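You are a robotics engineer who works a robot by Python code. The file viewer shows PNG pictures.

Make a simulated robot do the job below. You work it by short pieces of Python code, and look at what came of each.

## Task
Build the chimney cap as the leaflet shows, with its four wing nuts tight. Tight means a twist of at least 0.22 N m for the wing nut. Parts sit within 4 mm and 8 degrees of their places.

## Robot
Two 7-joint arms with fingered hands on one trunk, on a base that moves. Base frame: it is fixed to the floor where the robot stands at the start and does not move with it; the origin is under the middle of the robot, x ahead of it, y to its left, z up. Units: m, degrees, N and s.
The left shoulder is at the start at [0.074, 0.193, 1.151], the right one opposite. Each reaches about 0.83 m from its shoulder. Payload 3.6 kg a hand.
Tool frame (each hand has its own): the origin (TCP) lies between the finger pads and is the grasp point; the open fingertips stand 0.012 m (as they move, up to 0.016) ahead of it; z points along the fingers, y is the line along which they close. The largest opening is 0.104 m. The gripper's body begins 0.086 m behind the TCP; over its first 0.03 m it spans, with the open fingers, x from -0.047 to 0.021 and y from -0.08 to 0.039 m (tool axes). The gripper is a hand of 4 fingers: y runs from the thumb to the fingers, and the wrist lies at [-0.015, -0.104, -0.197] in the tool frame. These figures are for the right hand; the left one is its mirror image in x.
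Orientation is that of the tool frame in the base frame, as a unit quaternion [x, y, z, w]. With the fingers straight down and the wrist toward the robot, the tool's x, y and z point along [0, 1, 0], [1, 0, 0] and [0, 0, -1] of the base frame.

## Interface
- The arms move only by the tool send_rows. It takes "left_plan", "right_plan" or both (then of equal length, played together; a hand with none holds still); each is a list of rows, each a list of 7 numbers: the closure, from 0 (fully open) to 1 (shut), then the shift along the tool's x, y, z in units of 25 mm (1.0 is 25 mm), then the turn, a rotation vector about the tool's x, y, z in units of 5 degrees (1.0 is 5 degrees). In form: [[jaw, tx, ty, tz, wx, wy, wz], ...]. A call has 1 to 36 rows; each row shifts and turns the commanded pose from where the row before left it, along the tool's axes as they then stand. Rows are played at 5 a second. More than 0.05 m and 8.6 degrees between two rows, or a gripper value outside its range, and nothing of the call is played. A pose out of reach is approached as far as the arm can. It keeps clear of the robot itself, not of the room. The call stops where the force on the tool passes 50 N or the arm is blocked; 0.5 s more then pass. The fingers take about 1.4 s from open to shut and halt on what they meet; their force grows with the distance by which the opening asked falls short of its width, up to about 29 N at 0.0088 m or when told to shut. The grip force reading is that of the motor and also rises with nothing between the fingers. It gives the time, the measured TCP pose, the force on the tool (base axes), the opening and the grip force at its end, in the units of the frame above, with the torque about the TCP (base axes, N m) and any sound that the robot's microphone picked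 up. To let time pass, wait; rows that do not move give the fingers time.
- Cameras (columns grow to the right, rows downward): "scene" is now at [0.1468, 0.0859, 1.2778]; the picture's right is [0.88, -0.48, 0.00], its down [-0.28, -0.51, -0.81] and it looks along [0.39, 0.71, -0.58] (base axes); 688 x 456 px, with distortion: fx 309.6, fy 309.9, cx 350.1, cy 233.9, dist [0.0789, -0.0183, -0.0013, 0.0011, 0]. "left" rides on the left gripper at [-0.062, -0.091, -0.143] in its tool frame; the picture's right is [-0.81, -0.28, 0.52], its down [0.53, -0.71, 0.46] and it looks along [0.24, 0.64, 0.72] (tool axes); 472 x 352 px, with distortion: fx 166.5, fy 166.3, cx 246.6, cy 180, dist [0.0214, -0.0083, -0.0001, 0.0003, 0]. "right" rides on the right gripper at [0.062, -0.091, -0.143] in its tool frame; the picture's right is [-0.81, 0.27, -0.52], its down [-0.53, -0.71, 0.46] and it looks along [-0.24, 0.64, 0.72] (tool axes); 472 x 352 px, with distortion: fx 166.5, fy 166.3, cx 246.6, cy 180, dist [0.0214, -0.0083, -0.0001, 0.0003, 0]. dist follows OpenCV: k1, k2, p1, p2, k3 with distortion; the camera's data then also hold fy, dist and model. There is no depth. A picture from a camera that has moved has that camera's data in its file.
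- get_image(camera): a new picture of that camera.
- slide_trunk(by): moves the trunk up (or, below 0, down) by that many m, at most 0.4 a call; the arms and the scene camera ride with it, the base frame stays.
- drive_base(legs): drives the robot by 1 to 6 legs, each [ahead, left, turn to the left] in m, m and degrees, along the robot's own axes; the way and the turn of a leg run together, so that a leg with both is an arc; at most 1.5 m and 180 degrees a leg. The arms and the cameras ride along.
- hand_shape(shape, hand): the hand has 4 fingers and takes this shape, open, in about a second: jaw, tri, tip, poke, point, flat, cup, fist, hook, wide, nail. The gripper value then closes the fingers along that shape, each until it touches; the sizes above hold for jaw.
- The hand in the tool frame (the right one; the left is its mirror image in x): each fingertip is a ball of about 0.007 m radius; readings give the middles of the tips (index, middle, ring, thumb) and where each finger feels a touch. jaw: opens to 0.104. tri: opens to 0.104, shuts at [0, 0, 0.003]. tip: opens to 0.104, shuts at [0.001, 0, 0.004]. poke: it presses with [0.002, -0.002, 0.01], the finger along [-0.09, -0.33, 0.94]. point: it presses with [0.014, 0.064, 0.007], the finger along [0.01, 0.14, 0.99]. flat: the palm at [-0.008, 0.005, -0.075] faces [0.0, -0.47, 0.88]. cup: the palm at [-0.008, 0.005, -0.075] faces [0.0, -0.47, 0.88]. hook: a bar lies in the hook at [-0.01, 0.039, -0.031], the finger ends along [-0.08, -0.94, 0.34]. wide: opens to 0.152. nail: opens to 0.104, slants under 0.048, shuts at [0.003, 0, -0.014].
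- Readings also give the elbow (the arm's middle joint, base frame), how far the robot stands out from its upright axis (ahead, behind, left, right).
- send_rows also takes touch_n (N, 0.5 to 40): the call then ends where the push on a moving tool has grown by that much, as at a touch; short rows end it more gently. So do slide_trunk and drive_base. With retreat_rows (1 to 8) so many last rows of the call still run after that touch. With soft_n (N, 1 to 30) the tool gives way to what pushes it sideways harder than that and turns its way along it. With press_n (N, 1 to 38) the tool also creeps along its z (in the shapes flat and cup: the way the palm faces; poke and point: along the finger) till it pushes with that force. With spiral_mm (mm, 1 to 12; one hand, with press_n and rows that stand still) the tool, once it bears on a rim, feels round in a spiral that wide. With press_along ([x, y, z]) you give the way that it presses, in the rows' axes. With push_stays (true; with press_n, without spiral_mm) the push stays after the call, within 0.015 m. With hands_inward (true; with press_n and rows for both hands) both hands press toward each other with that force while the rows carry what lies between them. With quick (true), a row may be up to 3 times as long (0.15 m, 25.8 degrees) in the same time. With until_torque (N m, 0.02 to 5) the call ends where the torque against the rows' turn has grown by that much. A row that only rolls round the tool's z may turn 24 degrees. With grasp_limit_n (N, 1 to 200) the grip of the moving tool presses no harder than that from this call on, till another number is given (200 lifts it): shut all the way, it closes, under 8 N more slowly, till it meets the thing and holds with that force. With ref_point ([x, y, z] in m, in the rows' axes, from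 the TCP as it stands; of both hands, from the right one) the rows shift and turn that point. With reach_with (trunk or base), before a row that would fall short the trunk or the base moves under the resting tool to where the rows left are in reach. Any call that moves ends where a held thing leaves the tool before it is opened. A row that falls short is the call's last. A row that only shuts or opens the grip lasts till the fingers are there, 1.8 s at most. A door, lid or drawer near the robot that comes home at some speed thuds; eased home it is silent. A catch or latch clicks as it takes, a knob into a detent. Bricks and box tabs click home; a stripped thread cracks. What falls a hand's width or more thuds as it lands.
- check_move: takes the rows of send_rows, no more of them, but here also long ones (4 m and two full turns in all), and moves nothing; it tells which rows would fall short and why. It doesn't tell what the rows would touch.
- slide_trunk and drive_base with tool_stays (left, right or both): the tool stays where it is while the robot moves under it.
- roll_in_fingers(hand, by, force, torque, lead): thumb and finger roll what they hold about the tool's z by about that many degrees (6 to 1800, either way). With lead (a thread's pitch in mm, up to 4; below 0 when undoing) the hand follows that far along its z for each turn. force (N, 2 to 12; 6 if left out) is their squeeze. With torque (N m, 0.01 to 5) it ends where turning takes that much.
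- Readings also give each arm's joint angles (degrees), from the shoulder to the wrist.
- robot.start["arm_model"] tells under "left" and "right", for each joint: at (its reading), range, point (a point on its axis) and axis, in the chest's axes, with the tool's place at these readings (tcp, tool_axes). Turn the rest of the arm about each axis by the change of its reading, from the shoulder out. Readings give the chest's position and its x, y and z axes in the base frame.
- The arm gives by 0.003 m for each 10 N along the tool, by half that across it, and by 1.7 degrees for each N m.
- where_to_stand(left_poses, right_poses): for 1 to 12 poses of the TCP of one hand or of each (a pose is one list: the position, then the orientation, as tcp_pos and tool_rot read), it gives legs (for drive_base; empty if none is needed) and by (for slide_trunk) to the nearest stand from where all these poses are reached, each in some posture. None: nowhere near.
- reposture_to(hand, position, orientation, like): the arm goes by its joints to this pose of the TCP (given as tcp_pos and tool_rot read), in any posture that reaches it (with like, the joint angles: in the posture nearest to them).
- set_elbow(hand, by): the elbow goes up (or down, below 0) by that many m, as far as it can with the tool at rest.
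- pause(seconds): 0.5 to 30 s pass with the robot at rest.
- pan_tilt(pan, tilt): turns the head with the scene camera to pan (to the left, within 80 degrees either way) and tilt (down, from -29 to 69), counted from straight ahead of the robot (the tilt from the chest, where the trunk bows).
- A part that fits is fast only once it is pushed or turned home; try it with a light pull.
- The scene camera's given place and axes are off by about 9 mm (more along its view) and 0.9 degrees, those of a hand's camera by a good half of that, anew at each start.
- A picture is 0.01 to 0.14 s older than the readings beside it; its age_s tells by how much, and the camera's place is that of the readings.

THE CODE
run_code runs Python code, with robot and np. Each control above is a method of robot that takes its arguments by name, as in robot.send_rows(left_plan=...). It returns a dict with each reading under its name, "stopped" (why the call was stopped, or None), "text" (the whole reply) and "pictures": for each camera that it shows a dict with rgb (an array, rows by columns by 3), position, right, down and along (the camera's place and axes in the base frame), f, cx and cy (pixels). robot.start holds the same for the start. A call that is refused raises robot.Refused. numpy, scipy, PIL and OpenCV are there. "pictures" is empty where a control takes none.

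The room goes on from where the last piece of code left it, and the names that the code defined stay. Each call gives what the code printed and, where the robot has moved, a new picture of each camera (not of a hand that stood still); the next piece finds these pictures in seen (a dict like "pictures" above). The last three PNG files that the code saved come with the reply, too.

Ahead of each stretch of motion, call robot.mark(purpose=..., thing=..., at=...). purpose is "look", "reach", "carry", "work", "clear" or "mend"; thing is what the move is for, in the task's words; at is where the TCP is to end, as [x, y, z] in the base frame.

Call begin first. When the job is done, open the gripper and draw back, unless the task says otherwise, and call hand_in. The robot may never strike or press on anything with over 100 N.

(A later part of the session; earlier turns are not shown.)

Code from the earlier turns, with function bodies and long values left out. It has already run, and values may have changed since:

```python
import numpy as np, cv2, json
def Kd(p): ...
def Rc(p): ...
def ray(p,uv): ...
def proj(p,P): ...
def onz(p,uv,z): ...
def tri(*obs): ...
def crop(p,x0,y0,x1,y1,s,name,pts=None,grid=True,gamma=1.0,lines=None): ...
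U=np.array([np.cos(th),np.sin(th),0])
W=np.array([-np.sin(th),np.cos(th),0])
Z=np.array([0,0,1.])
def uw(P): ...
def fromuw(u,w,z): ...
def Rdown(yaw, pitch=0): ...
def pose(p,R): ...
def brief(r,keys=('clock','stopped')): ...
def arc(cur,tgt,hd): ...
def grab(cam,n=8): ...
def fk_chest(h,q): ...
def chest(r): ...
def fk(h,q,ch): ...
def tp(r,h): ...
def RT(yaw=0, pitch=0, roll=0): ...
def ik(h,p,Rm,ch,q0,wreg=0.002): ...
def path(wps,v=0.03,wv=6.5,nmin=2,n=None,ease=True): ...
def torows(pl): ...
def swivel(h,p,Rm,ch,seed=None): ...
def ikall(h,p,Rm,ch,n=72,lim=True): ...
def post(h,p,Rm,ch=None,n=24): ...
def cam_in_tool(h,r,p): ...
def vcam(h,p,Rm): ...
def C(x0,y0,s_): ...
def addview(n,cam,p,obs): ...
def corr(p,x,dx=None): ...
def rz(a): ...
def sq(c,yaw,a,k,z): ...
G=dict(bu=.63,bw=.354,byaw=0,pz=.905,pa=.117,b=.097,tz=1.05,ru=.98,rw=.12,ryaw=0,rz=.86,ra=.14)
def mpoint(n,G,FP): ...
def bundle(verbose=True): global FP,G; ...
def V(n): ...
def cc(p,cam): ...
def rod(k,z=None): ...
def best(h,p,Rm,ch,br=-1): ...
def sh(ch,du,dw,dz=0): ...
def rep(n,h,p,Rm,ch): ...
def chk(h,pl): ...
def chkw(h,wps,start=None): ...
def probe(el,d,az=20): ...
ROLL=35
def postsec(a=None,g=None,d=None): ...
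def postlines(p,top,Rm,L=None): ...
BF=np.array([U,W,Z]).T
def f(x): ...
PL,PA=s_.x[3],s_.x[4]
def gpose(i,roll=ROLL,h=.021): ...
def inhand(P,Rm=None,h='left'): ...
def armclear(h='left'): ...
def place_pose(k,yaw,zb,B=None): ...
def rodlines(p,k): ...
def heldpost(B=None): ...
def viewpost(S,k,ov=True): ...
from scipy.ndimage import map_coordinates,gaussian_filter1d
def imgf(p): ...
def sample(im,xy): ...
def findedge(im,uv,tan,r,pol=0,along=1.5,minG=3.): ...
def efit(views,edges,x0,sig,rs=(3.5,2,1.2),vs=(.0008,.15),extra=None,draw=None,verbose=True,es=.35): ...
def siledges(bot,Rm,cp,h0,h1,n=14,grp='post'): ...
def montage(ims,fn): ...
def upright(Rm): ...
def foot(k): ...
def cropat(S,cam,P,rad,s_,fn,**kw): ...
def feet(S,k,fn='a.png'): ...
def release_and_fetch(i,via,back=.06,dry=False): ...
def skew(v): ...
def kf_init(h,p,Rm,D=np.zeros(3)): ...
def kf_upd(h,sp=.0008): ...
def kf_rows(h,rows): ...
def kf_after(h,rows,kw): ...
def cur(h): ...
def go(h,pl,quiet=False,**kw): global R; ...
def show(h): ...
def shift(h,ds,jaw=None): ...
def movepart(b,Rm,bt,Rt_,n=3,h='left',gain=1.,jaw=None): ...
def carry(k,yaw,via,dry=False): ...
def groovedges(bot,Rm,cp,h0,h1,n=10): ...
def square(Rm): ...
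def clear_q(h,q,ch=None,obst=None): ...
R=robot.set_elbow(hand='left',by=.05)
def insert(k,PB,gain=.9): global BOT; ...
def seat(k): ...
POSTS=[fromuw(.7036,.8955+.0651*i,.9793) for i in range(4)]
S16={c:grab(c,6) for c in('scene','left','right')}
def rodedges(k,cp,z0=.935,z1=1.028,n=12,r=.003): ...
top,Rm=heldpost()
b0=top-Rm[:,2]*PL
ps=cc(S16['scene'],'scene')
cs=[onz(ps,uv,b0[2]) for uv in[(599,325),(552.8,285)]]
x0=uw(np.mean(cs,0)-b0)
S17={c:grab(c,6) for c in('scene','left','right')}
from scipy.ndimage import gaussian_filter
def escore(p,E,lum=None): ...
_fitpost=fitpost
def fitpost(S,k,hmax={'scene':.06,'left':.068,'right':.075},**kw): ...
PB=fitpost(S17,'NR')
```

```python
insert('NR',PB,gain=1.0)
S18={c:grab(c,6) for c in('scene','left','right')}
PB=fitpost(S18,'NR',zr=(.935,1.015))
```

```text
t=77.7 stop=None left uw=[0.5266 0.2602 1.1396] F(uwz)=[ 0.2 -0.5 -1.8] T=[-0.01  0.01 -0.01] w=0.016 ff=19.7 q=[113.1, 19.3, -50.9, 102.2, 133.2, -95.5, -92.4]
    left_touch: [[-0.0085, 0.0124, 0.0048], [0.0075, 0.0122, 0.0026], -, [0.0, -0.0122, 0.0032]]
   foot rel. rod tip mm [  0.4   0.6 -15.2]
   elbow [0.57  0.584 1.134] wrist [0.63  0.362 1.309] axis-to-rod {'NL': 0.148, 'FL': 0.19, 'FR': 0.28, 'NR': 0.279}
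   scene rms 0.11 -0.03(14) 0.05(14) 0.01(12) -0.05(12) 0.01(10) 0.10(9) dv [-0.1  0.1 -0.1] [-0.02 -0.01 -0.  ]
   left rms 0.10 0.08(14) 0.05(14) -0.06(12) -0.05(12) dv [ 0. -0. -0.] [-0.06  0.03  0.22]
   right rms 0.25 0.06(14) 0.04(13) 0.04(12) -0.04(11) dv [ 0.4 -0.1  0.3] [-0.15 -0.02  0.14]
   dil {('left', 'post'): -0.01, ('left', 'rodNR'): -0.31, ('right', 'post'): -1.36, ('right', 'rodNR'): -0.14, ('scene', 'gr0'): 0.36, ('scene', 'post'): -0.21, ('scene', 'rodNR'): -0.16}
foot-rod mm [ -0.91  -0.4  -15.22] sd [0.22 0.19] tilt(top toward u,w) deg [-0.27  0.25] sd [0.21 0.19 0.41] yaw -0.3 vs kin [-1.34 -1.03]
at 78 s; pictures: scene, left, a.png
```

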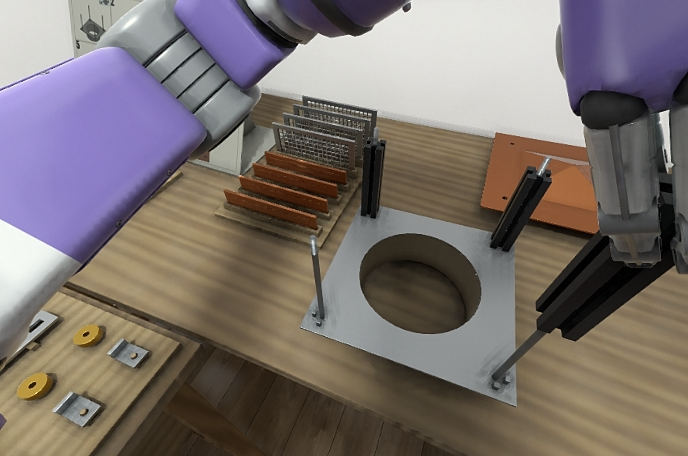

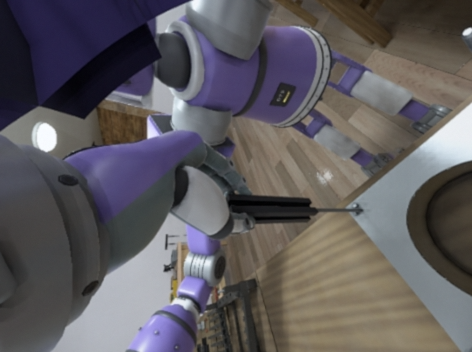

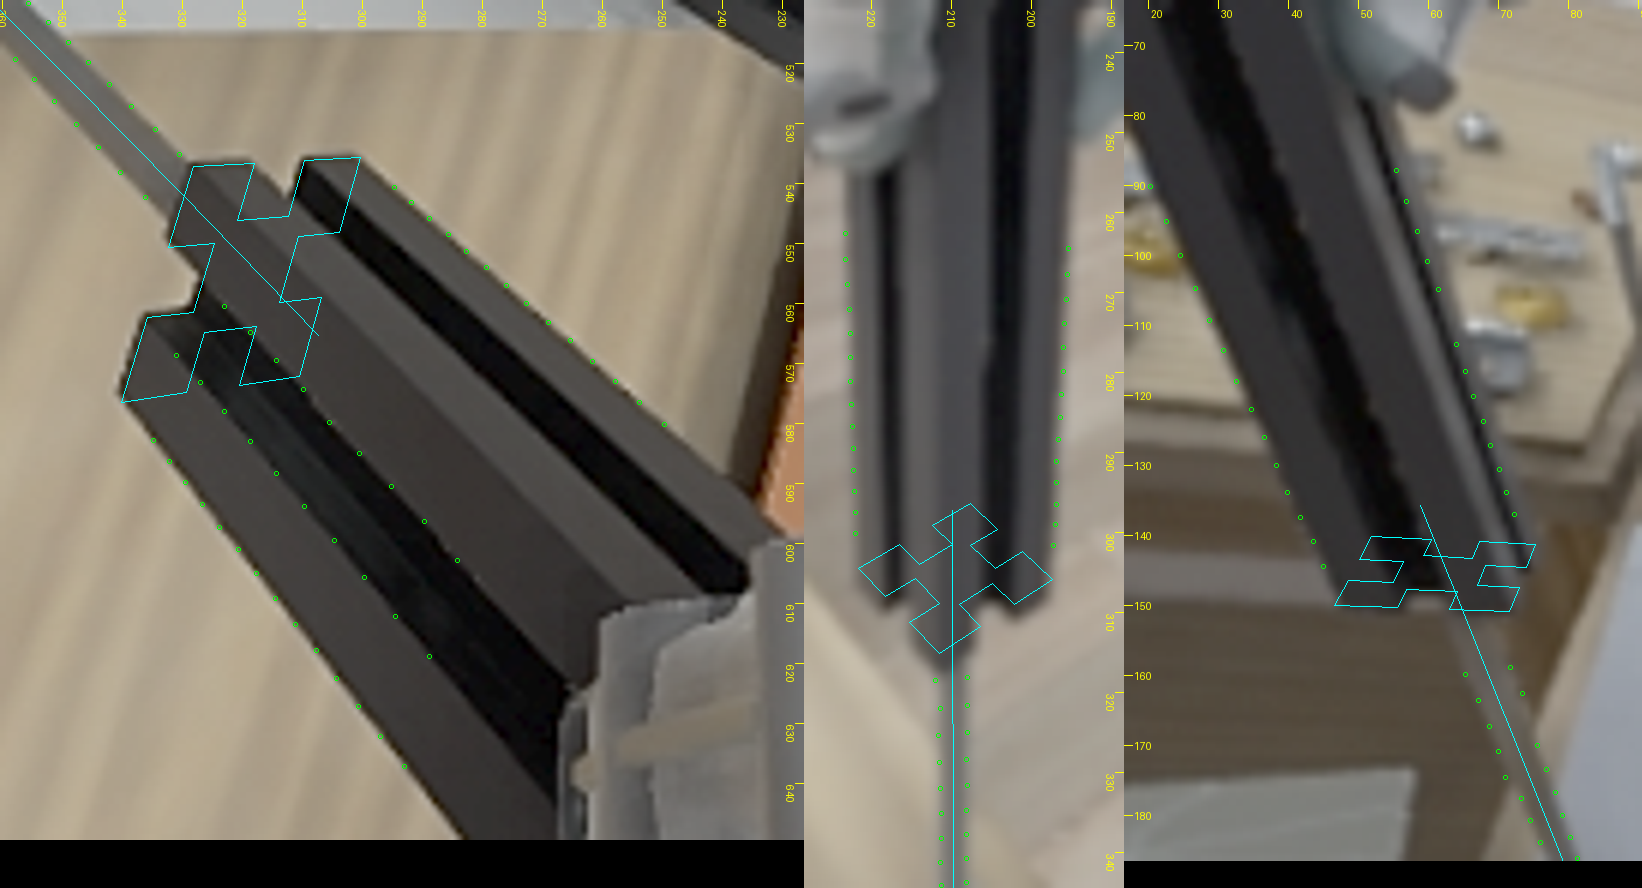

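```python
def seat(k,o):
    top,Rm=heldpost();d=(top-Rm[:,2]*PL)[2]-G['pz']-.009-.009
    go('left',shift('left',[(o[0],o[1],-.001),(0,0,-.003),(0,0,-.005)]+[(0,0,-d/8)]*8+[(0,0,-.004)]*4),touch_n=5);foot(k);armclear()
    S={c:grab(c,4) for c in('scene','left','right')};feet(S,k);return S
BOT=inhand(*PB)
robot.mark(purpose='work',thing='post 3',at=(cur('left')[0]-Z*.124).tolist())
S19=seat('NR',(.0005,.0004))
```

```text
t=83.8 stop=stopped in row 15 (left hand): the force on the tool changed by as much as was asked; the commanded pose now lies on the row's line, as far along as the tool got left uw=[0.5265 0.2605 1.0173] F(uwz)=[ 0.3 -1.3  1. ] T=[-0.03 -0.01  0.  ] w=0.015 ff=19.8 q=[98.2, 24.3, -57.5, 109.7, 121.4, -90.9, -101.7]
    left_touch: [[-0.0086, 0.0122, 0.0041], [0.0095, 0.0121, 0.0037], -, [0.0003, -0.0114, 0.0028]]
   foot rel. rod tip mm [  -1.3   -0.  -137.5]
   elbow [0.549 0.608 1.058] wrist [0.632 0.362 1.187] axis-to-rod {'NL': 0.104, 'FL': 0.138, 'FR': 0.186, 'NR': 0.199}
at 84 s; pictures: scene, left, a.png
```

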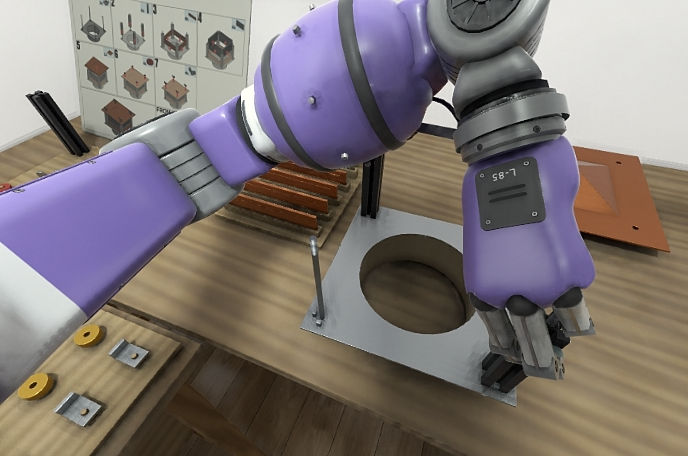

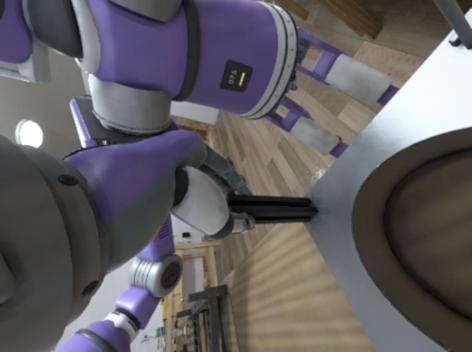

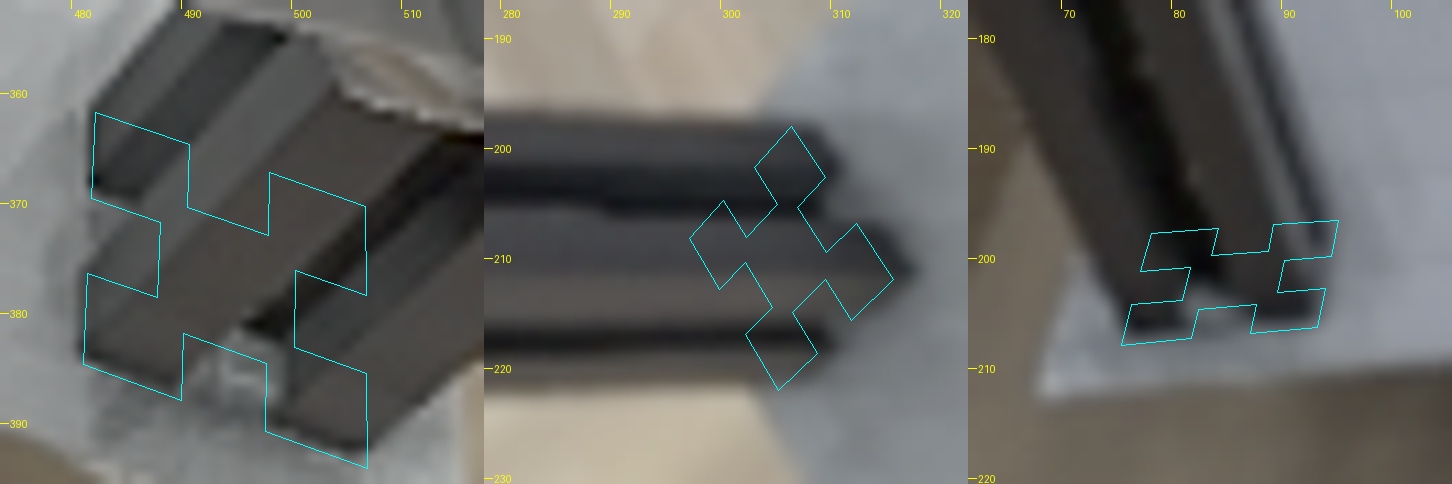

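```python
S20=release_and_fetch(3,[(fromuw(.60,.45,1.14),RT(-135,0,ROLL)),(fromuw(.67,.68,1.13),RT(-65,0,ROLL)),(fromuw(.69,.90,1.08),RT(-15,0,ROLL))])
```

```text
36
   CHECK: every row is in reach
t=92.7 stop=None left uw=[0.7035 1.0881 0.9607] F(uwz)=[ 0.9  0.4 -0.2] T=[-0.02  0.01 -0.03] w=0.0406 ff=0.0 q=[91.3, 71.7, -43.3, 38.5, 68.8, -46.1, -49.0]
   elbow [0.384 0.794 1.115] wrist [0.598 0.988 1.132] axis-to-rod {'NL': 0.272, 'FL': 0.437, 'FR': 0.52, 'NR': 0.373}
err [-0.1 -1.  -0.1] [-0.1   0.1   0.09]
at 93 s; pictures: scene, left, a.png
```

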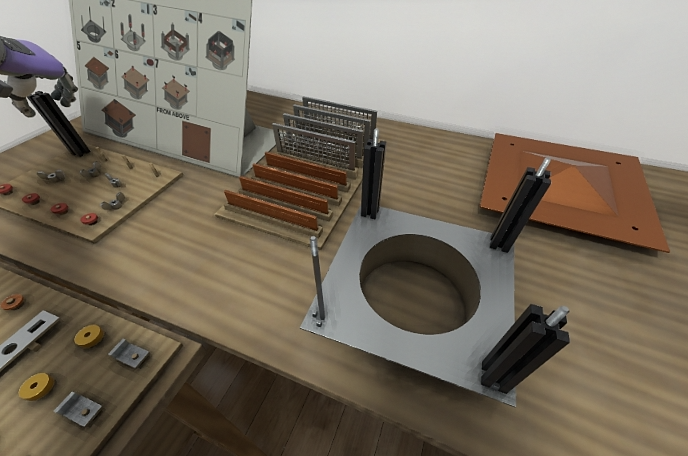

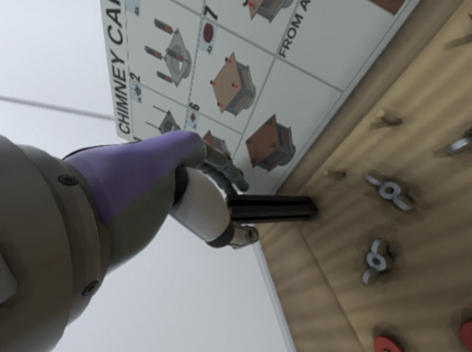

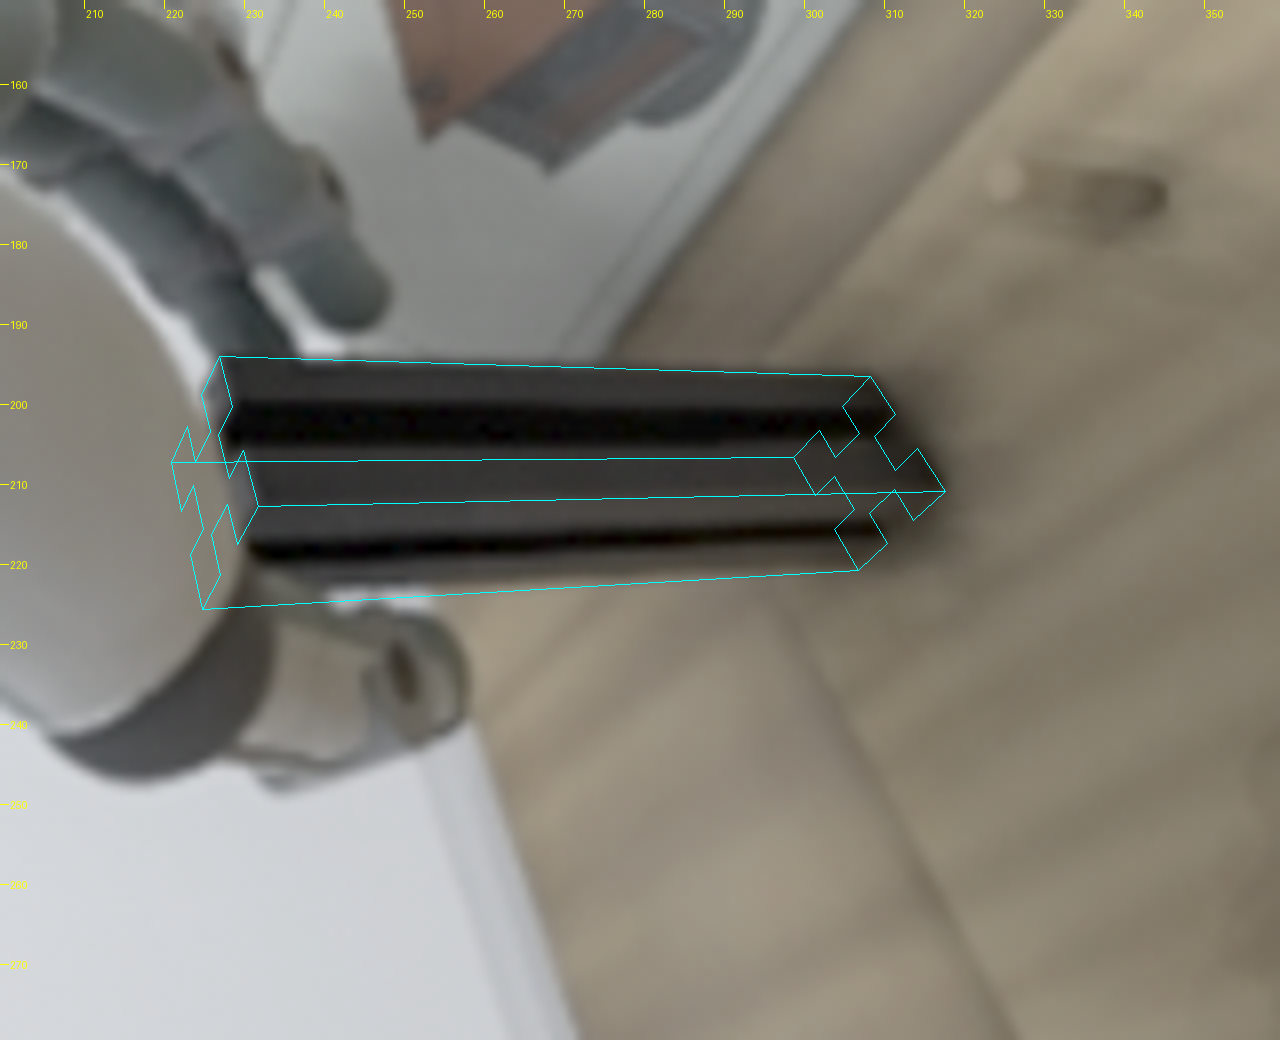

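```python
go('left',[[1,0,0,0,0,0,0]])
PG,RG=gpose(3)
BOT=(RG.T@(POSTS[3]-Z*PL-cur('left')[0]),RG.T@BF);BOT[0][1]=-.0008;print(BOT[0])
pl=carry('NL',-180,[(fromuw(.68,.94,1.10),RT(-25,0,ROLL)),(fromuw(.63,.72,1.17),RT(-90,0,ROLL)),(fromuw(.56,.55,1.185),RT(-150,0,ROLL))])
if pl and R['left_width']>.012:
    robot.mark(purpose='carry',thing='post 4',at=pl[-1][0].tolist())
    go('left',pl);armclear()
    S21={c:grab(c,6) for c in('scene','left','right')}
    PB=fitpost(S21,'NL')
```

```text
t=94.0 stop=None left uw=[0.7034 1.0882 0.9608] F(uwz)=[-0.2 -0.  -0.7] T=[-0.02 -0.02 -0.01] w=0.0177 ff=19.9 q=[91.2, 71.8, -43.3, 38.7, 68.7, -46.1, -48.8]
    left_mean force: [0.31, -0.05, 0.32]
    left_touch: [[-0.0096, 0.0117, 0.0049], [0.0098, 0.0093, 0.0038], -, [0.0, -0.0131, 0.0029]]
[-0.0556 -0.0008  0.0835]
34
   CHECK: every row is in reach
t=101.1 stop=None left uw=[0.5189 0.4478 1.1639] F(uwz)=[ 0.1  0.7 -1.3] T=[0.01 0.06 0.  ] w=0.0158 ff=19.9 q=[109.6, 47.6, -39.2, 108.1, 150.1, -110.2, -98.7]
    left_touch: [[-0.0093, 0.0108, 0.0035], [0.0094, 0.0119, 0.004], -, [0.0016, -0.0128, 0.0012]]
   elbow [0.495 0.722 1.135] wrist [0.619 0.554 1.336] axis-to-rod {'NL': 0.236, 'FL': 0.296, 'FR': 0.416, 'NR': 0.374}
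   scene rms 0.14 -0.06(14) -0.06(12) -0.05(12) 0.00(12) -0.06(9) 0.07(10) dv [-0.7  0.1 -0.1] [ 0.   -0.03 -0.06]
   left rms 0.33 -0.05(14) - -0.09(10) 0.04(11) dv [ 0.   0.3 -0.1] [-0.06  0.01  0.05]
   right rms 0.21 -0.06(14) -0.06(14) -0.03(11) 0.05(11) dv [-0.  0. -0.] [ 0.01  0.   -0.02]
   dil {('left', 'post'): -0.14, ('left', 'rodNL'): -0.32, ('right', 'post'): -0.32, ('right', 'rodNL'): -0.15, ('scene', 'gr0'): 0.23, ('scene', 'post'): -0.14, ('scene', 'rodNL'): -0.11}
foot-rod mm [ 3.13 -0.88  8.48] sd [0.28 0.27] tilt(top toward u,w) deg [-1.52 -0.3 ] sd [0.25 0.27 0.57] yaw -0.8 vs kin [ 2.73 -1.74]
at 101 s; pictures: scene, left, a.png
```

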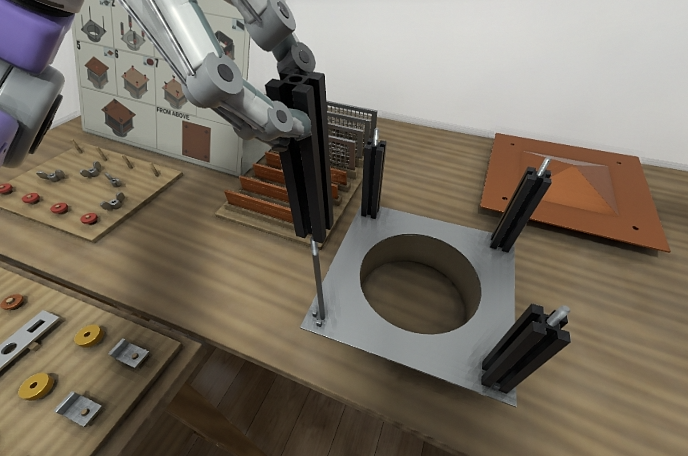

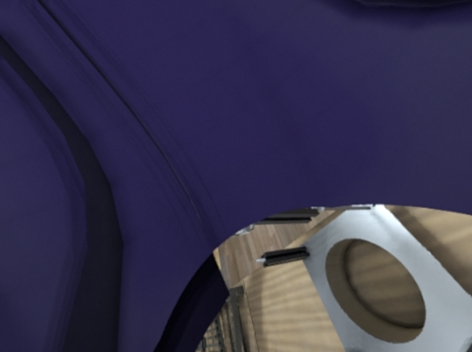

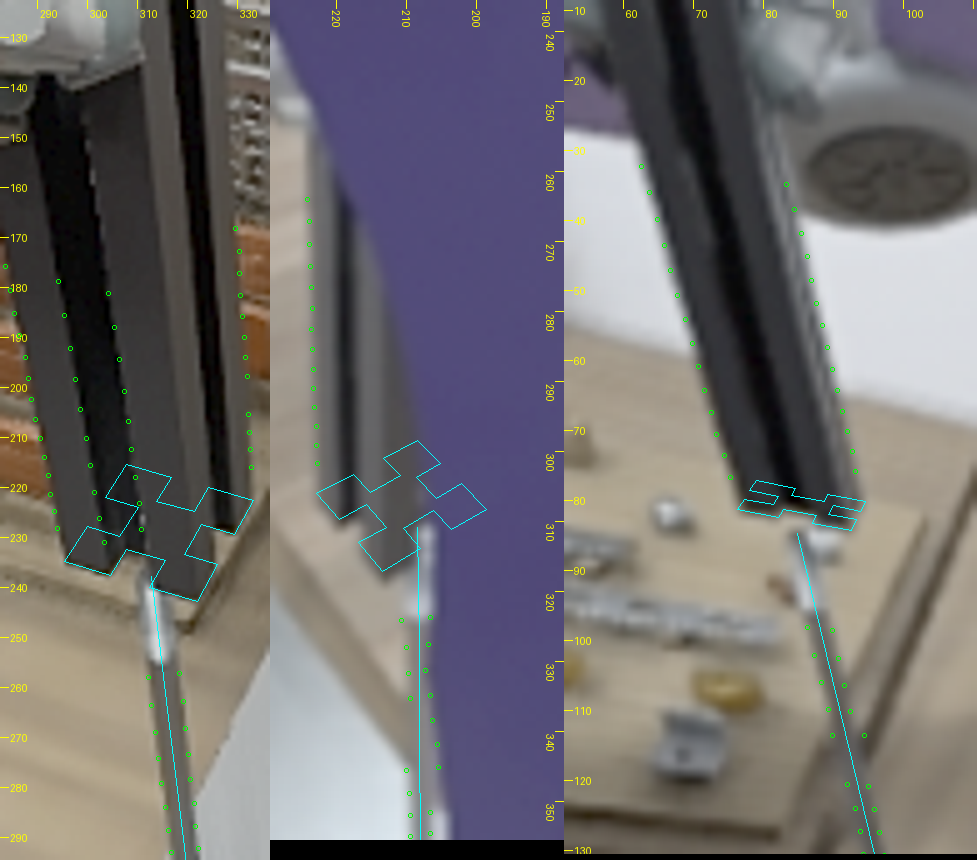

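```python
PB=fitpost(S21,'NL',cams=('scene','right'));BOT=inhand(*PB)
pl=movepart(*PB,rod('NL',1.0585),square(PB[1]),n=3,gain=.9)
r_=chk('left',pl+[(pl[-1][0]-Z*d,pl[-1][1],1) for d in np.arange(.02,.16,.02)])
if 'every row' in r_['text']:
    go('left',pl)
    S22={c:grab(c,6) for c in('scene','left','right')}
    PB=fitpost(S22,'NL',cams=('scene','right'))
```

```text
scene rms 0.14 -0.06(14) -0.06(12) -0.05(12) -0.03(12) -0.02(9) 0.06(10) dv [-0.6  0.1 -0.1] [ 0.   -0.04 -0.05]
   right rms 0.22 -0.01(14) -0.06(14) -0.04(11) 0.05(11) dv [-0.  0. -0.] [ 0.   -0.   -0.01]
   dil {('right', 'post'): -0.32, ('right', 'rodNL'): -0.15, ('scene', 'gr0'): 0.24, ('scene', 'post'): -0.14, ('scene', 'rodNL'): -0.11}
foot-rod mm [ 3.12 -0.89  8.48] sd [0.29 0.27] tilt(top toward u,w) deg [-1.48 -0.31] sd [0.28 0.27 0.57] yaw -0.8 vs kin [ 2.73 -1.74]
   CHECK: every row is in reach
t=101.9 stop=None left uw=[0.5181 0.4501 1.1589] F(uwz)=[-0.9  0.3 -1.3] T=[-0.01 -0.03  0.01] w=0.0158 ff=19.6 q=[108.0, 48.4, -39.0, 108.5, 150.4, -109.7, -99.1]
    left_touch: [[-0.0086, 0.0102, 0.0036], [0.009, 0.0105, 0.0047], -, [0.0015, -0.0133, 0.0024]]
   scene rms 0.20 -0.03(14) -0.04(12) -0.03(12) 0.04(12) -0.05(9) 0.04(10) dv [-0.5  0.1 -0.1] [ 0.   -0.02 -0.06]
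   right rms 0.21 -0.03(14) -0.02(14) -0.06(11) 0.05(12) dv [-0.  0. -0.] [ 0.01  0.   -0.02]
   dil {('right', 'post'): -0.32, ('right', 'rodNL'): -0.15, ('scene', 'gr0'): 0.23, ('scene', 'post'): -0.19, ('scene', 'rodNL'): -0.14}
foot-rod mm [ 0.01 -0.29  3.46] sd [0.28 0.26] tilt(top toward u,w) deg [-0.17  0.18] sd [0.27 0.28 0.61] yaw -0.8 vs kin [-0.06 -0.6 ]
at 102 s; pictures: scene, left, a.png
```

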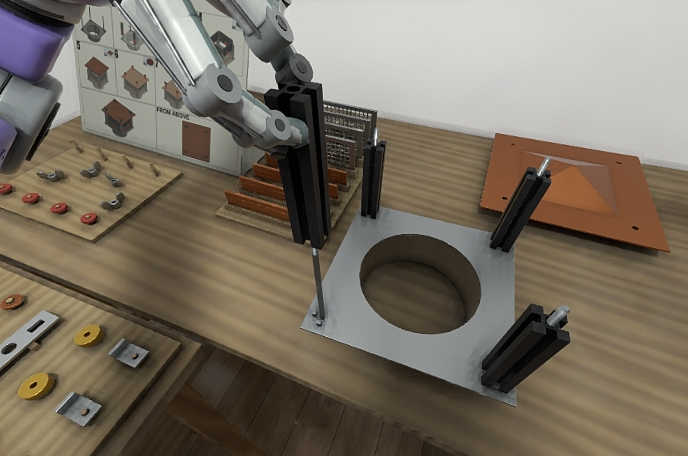

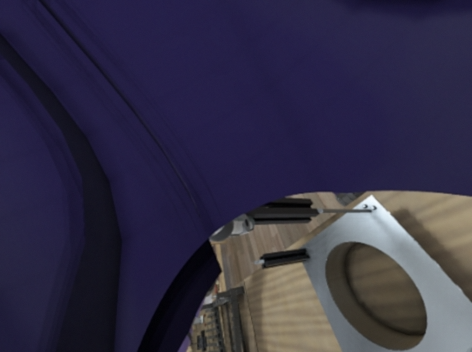

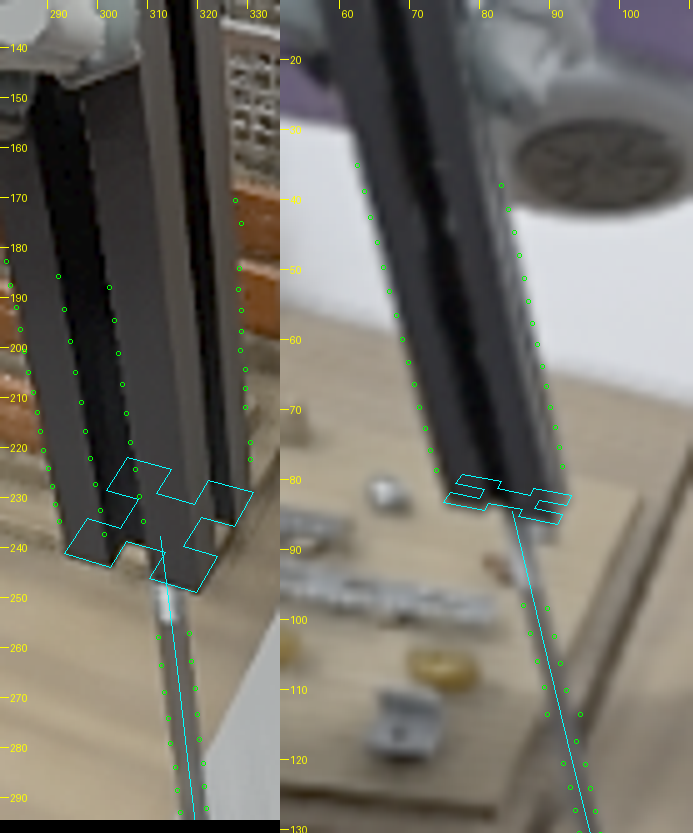

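```python
BOT=inhand(*PB)
robot.mark(purpose='work',thing='post 4',at=(cur('left')[0]-Z*.143).tolist())
go('left',shift('left',[(0,.0002,-.002),(0,0,-.003),(0,0,-.004)]+[(0,0,-.005)]*4+[(0,0,-.0131)]*8+[(0,0,-.004)]*4),touch_n=4);foot('NL');armclear()
S23={c:grab(c,4) for c in('scene','left','right')};feet(S23,'NL')
```

```text
t=104.0 stop=stopped in row 8 (left hand): the force on the tool changed by as much as was asked; the commanded pose now lies on the row's line, as far along as the tool got left uw=[0.5186 0.4505 1.1366] F(uwz)=[ 0.  -0.3 -0.2] T=[0.   0.   0.01] w=0.0164 ff=19.7 q=[104.1, 49.5, -38.5, 110.8, 148.1, -109.0, -101.2]
    left_touch: [[-0.0094, 0.0111, 0.004], [0.0092, 0.0111, 0.0036], -, [-0.001, -0.0123, 0.0022]]
   foot rel. rod tip mm [  0.5   0.1 -18.8]
   elbow [0.485 0.729 1.116] wrist [0.621 0.557 1.305] axis-to-rod {'NL': 0.238, 'FL': 0.279, 'FR': 0.398, 'NR': 0.374}
at 104 s; pictures: scene, left, a.png
```

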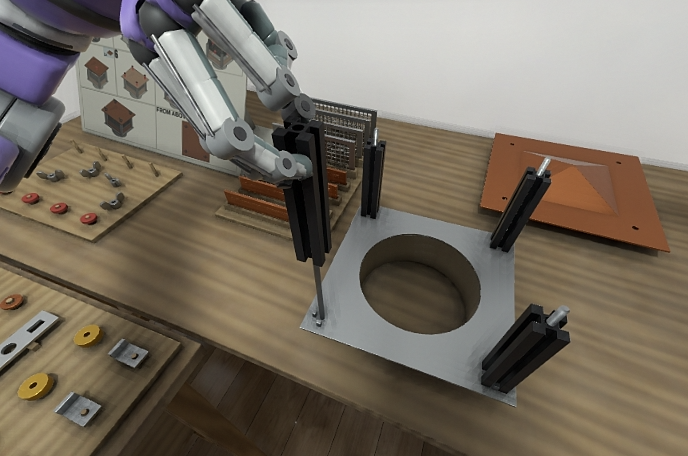

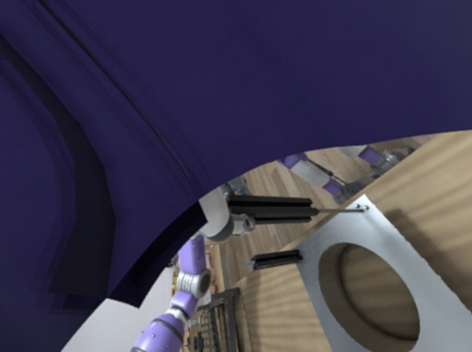

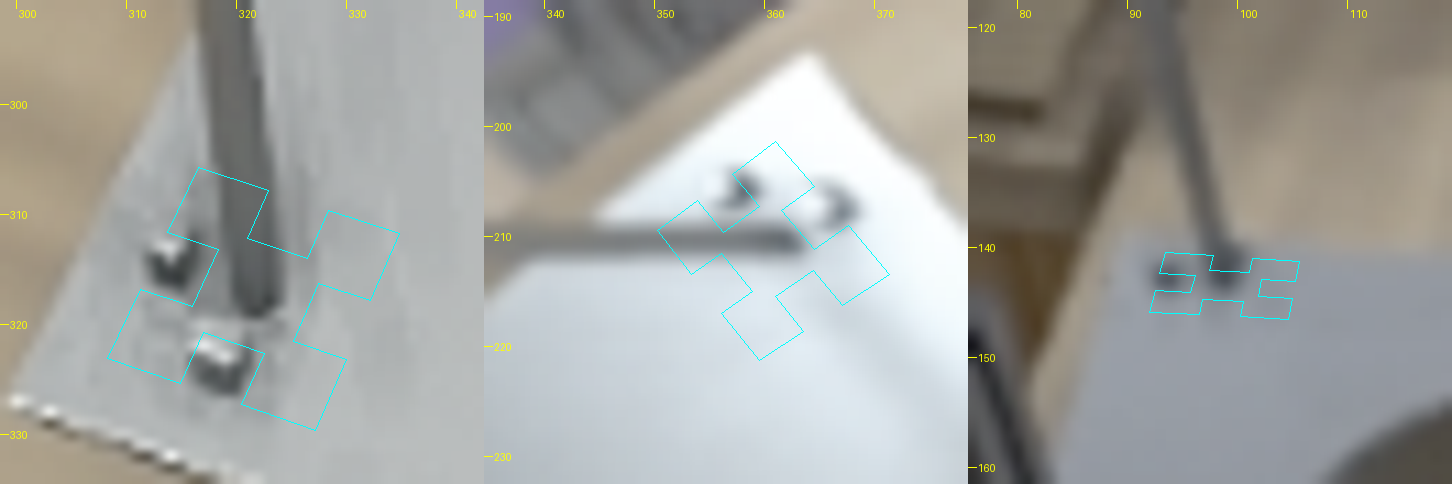

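```python
PB=fitpost(S23,'NL',zr=(.935,1.012),hmax={'scene':.05,'left':.068,'right':.075})
```

```text
scene rms 0.14 0.05(14) -0.04(14) 0.03(12) 0.06(12) -0.07(9) 0.01(10) dv [-0.4  0.1 -0.1] [ 0.    0.   -0.07]
   left rms 0.13 -0.05(14) -0.02(14) 0.06(11) -0.05(12) dv [-0.   1.2 -0.1] [-0.07 -0.01 -0.03]
   right rms 0.11 -0.03(14) -0.02(14) 0.00(8) 0.04(11) dv [-0.  0. -0.] [ 0.04  0.04 -0.04]
   dil {('left', 'post'): 0.04, ('left', 'rodNL'): -0.19, ('right', 'post'): -0.27, ('right', 'rodNL'): -0.16, ('scene', 'gr0'): 0.17, ('scene', 'post'): -0.14, ('scene', 'rodNL'): -0.12}
foot-rod mm [ -0.74  -0.22 -18.84] sd [0.25 0.26] tilt(top toward u,w) deg [0.2  0.25] sd [0.24 0.29 0.56] yaw 0.8 vs kin [-1.19 -0.3 ]
at 104 s; pictures: a.png
```

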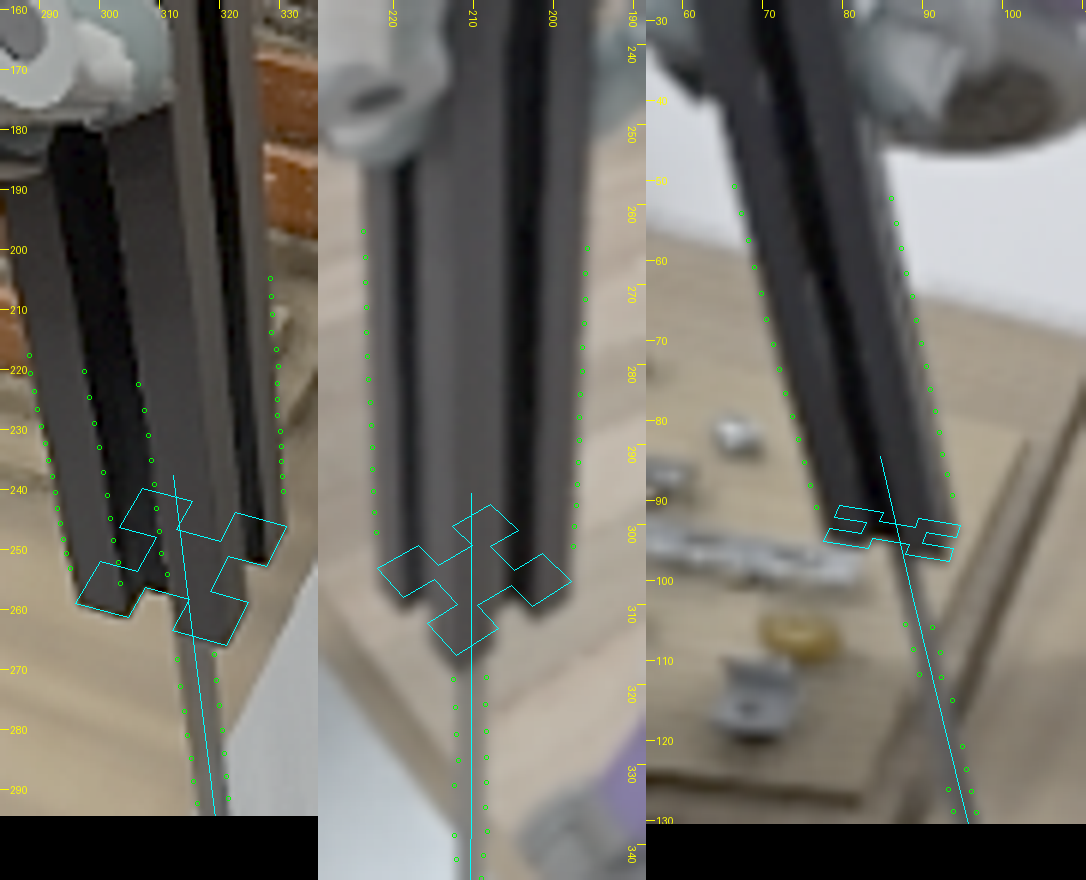

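```python
BOT=inhand(*PB)
go('left',shift('left',[(.001,.0002,.0008),(0,0,-.001),(0,0,-.003),(0,0,-.006)]+[(0,0,-.0128)]*8+[(0,0,-.004)]*4),touch_n=5);foot('NL');armclear()
S24={c:grab(c,4) for c in('scene','left','right')};feet(S24,'NL')
```

```text
t=105.3 stop=stopped in row 4 (left hand): the force on the tool changed by as much as was asked; the commanded pose now lies on the row's line, as far along as the tool got left uw=[0.5186 0.4505 1.1365] F(uwz)=[ 1.1 -0.2 -0.2] T=[ 0.02 -0.03 -0.04] w=0.0164 ff=20.4 q=[103.9, 49.4, -38.2, 110.8, 148.1, -109.1, -101.0]
    left_touch: [[-0.0097, 0.0109, 0.004], [0.009, 0.0108, 0.0032], -, [0.0002, -0.013, 0.0012]]
   foot rel. rod tip mm [ -0.9  -0.1 -19. ]
   elbow [0.485 0.729 1.115] wrist [0.621 0.558 1.305] axis-to-rod {'NL': 0.238, 'FL': 0.279, 'FR': 0.398, 'NR': 0.374}
at 105 s; pictures: scene, a.png
```

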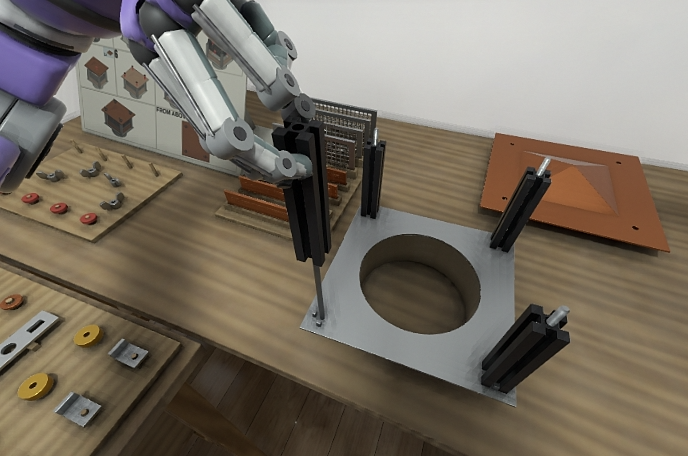

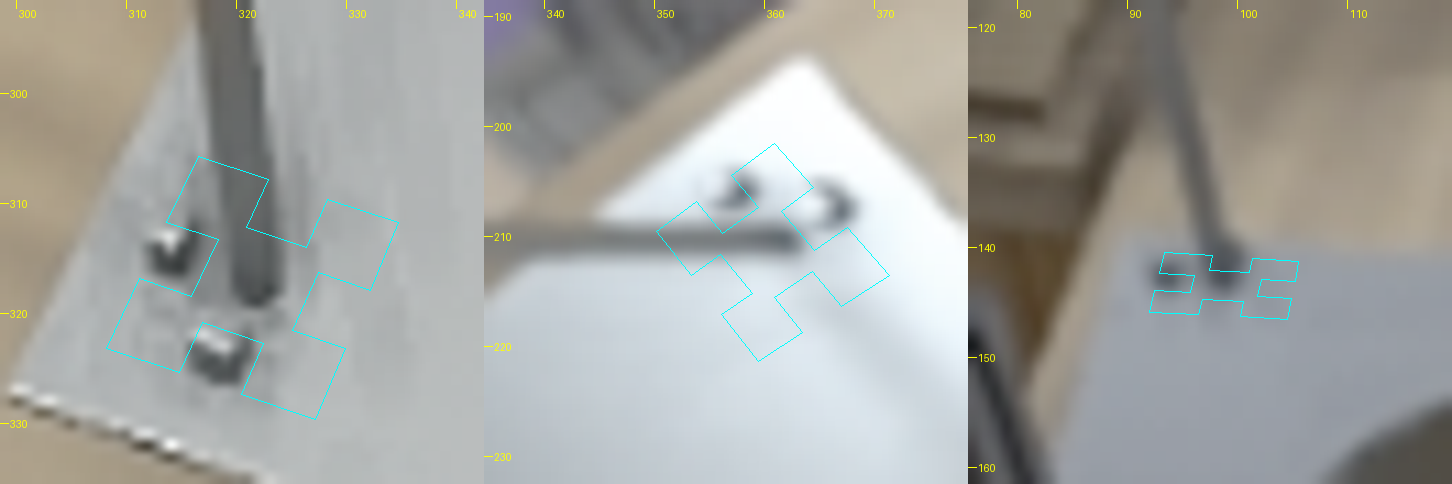

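```python
robot.mark(purpose='mend',thing='post 4',at=(cur('left')[0]+Z*.0015).tolist())
go('left',shift('left',[(.0013,.0002,.0015)]))
S25={c:grab(c,6) for c in('scene','left','right')}
PB=fitpost(S25,'NL',zr=(.935,1.012),hmax={'scene':.05,'left':.068,'right':.075})
```

```text
t=106.0 stop=None left uw=[0.5205 0.4489 1.1372] F(uwz)=[ 0.1 -0.3 -1.3] T=[ 0.05 -0.02 -0.02] w=0.0164 ff=19.9 q=[104.1, 49.0, -38.3, 110.2, 148.0, -109.5, -101.0]
    left_touch: [[-0.0089, 0.011, 0.0035], [0.0083, 0.0109, 0.0028], -, [-0.0001, -0.0133, 0.0017]]
   scene rms 0.14 -0.04(14) -0.00(12) 0.06(12) 0.06(12) -0.05(9) -0.03(10) dv [-0.4  0.1 -0.1] [ 0.   -0.02 -0.05]
   left rms 0.12 -0.05(14) -0.03(14) -0.05(11) 0.03(12) dv [ 0.   0.2 -0.1] [-0.02 -0.   -0.01]
   right rms 0.15 -0.02(14) -0.02(14) 0.06(9) 0.03(11) dv [-0.  0. -0.] [ 0.03  0.03 -0.03]
   dil {('left', 'post'): 0.03, ('left', 'rodNL'): -0.34, ('right', 'post'): -0.28, ('right', 'rodNL'): -0.17, ('scene', 'gr0'): 0.18, ('scene', 'post'): -0.17, ('scene', 'rodNL'): -0.11}
foot-rod mm [  0.65  -0.65 -18.25] sd [0.25 0.26] tilt(top toward u,w) deg [0.89 0.67] sd [0.24 0.3  0.58] yaw 0.8 vs kin [-0.39  1.  ]
at 106 s; pictures: scene, a.png
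```

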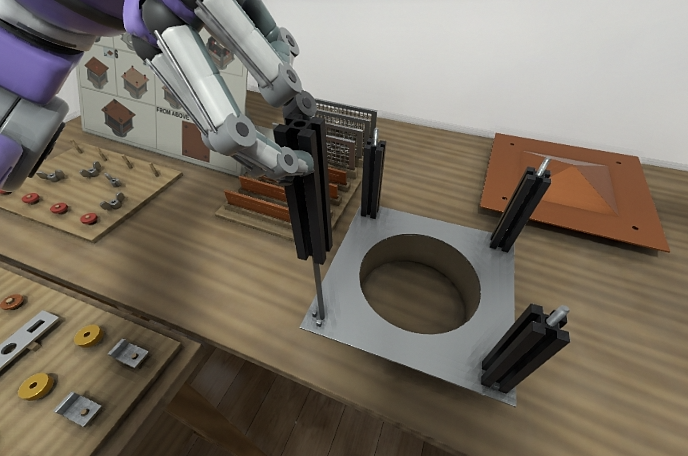

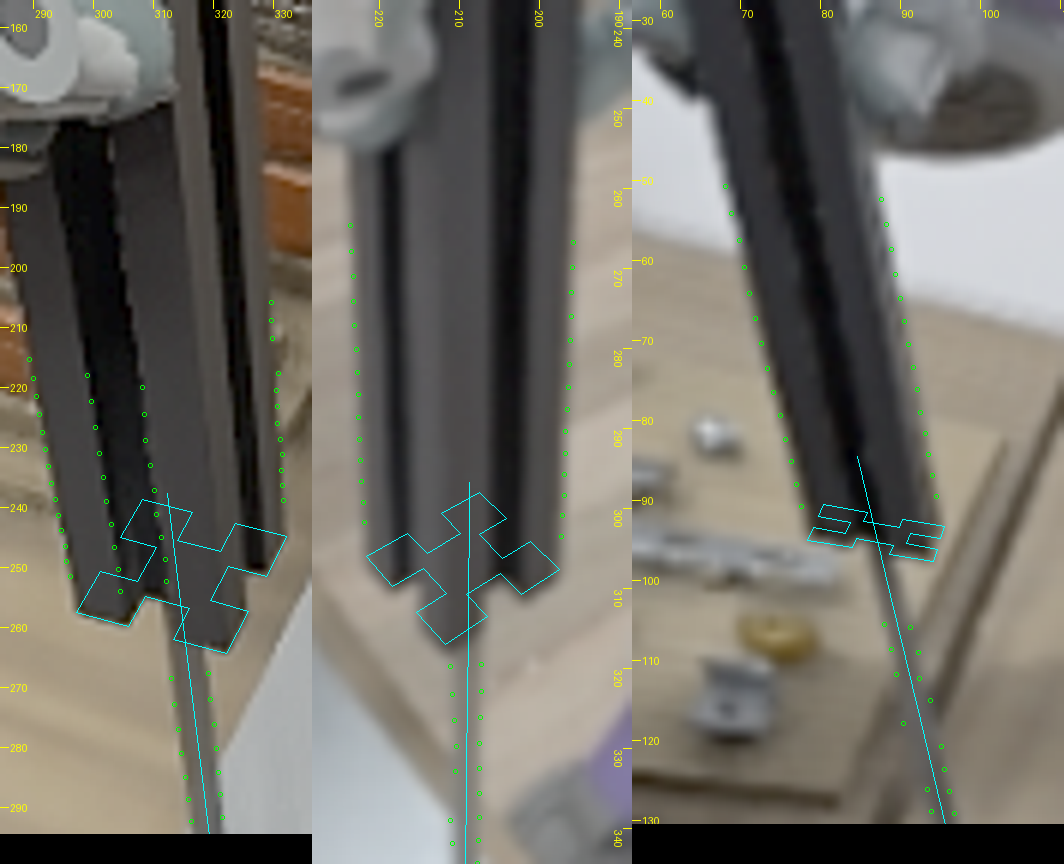

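```python
BOT=inhand(*PB)
robot.mark(purpose='work',thing='post 4',at=(cur('left')[0]-Z*.121).tolist())
go('left',shift('left',[(-.0002,.0003,-.001),(0,0,-.002),(0,0,-.003),(0,0,-.005)]+[(0,0,-.0127)]*8+[(0,0,-.004)]*4),touch_n=5);foot('NL');armclear()
S26={c:grab(c,4) for c in('scene','left','right')};feet(S26,'NL')
```

```text
t=112.3 stop=stopped in row 16 (left hand): the force on the tool changed by as much as was asked; the commanded pose now lies on the row's line, as far along as the tool got left uw=[0.52   0.4503 1.0167] F(uwz)=[-1.5 -0.9  1.2] T=[-0.04  0.01  0.04] w=0.0162 ff=19.6 q=[84.5, 54.5, -39.4, 117.7, 133.7, -105.0, -115.7]
    left_touch: [[-0.0097, 0.0112, 0.0041], [0.0091, 0.011, 0.0035], -, [0.0, -0.0123, 0.0017]]
   foot rel. rod tip mm [   0.3    0.6 -138.7]
   elbow [0.444 0.747 1.058] wrist [0.622 0.558 1.185] axis-to-rod {'NL': 0.195, 'FL': 0.188, 'FR': 0.336, 'NR': 0.342}
at 112 s; pictures: scene, left, a.png
```

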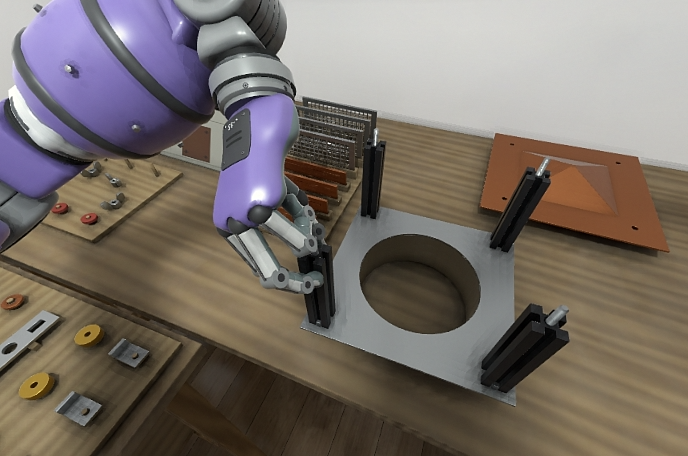

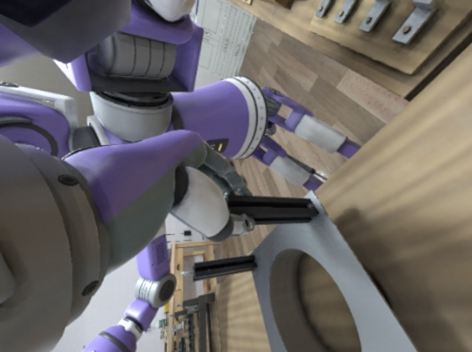

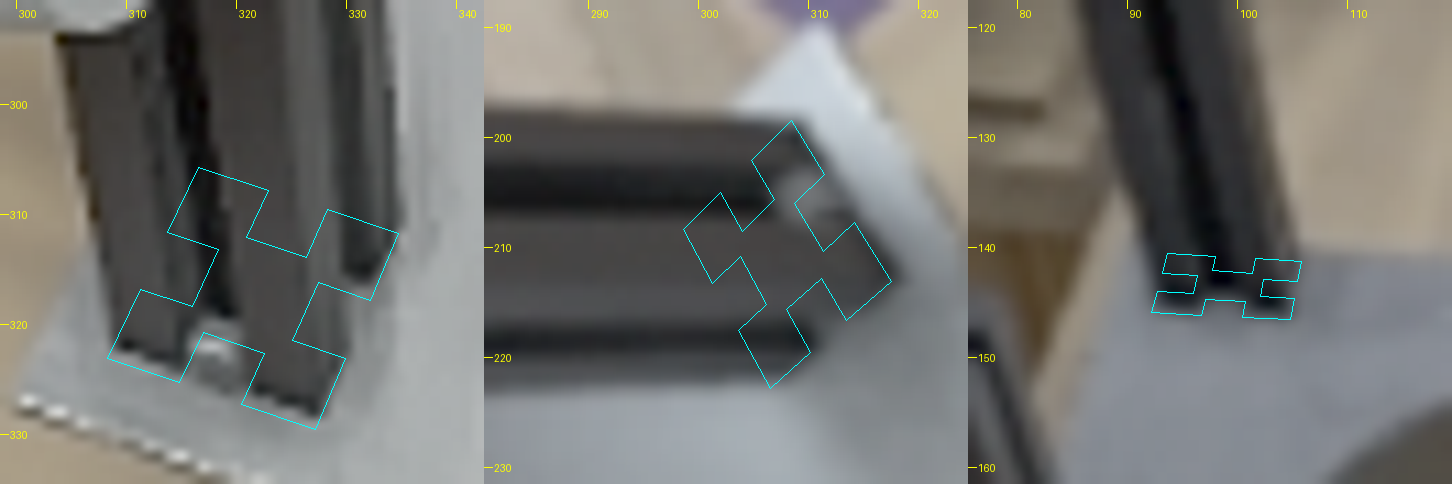

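```python
p_,Rt=tp(R,'left');ps=cc(S26['scene'],'scene');pr=cc(S26['right'],'right')
def toolgrid(p,x,ys=np.arange(-.06,.0701,.01),zs=np.arange(-.09,.0101,.01),pose_=None):
    p0,R0_=pose_ or tp(R,'left');L=[]
    for y in ys: L.append(proj(p,[p0+R0_@np.array([x,y,z]) for z in zs]))
    for z in zs: L.append(proj(p,[p0+R0_@np.array([x,y,z]) for y in ys]))
    return L
crop(S26['scene'],200,160,350,320,8,'a.png',gamma=.8)
crop(S26['right'],20,20,150,150,9,'b.png',gamma=.8)
crop(S26['right'],20,20,150,150,9,'c.png',gamma=.8,lines=toolgrid(pr,-.0088))
print(R['left_fingertips'])
```

```text
[[-0.009, 0.0154, 0.0037], [0.0091, 0.0148, 0.0026], [0.025, -0.0039, -0.0664], [0.0007, -0.0163, 0.003]]
at 112 s; pictures: a.png, b.png, c.png
```

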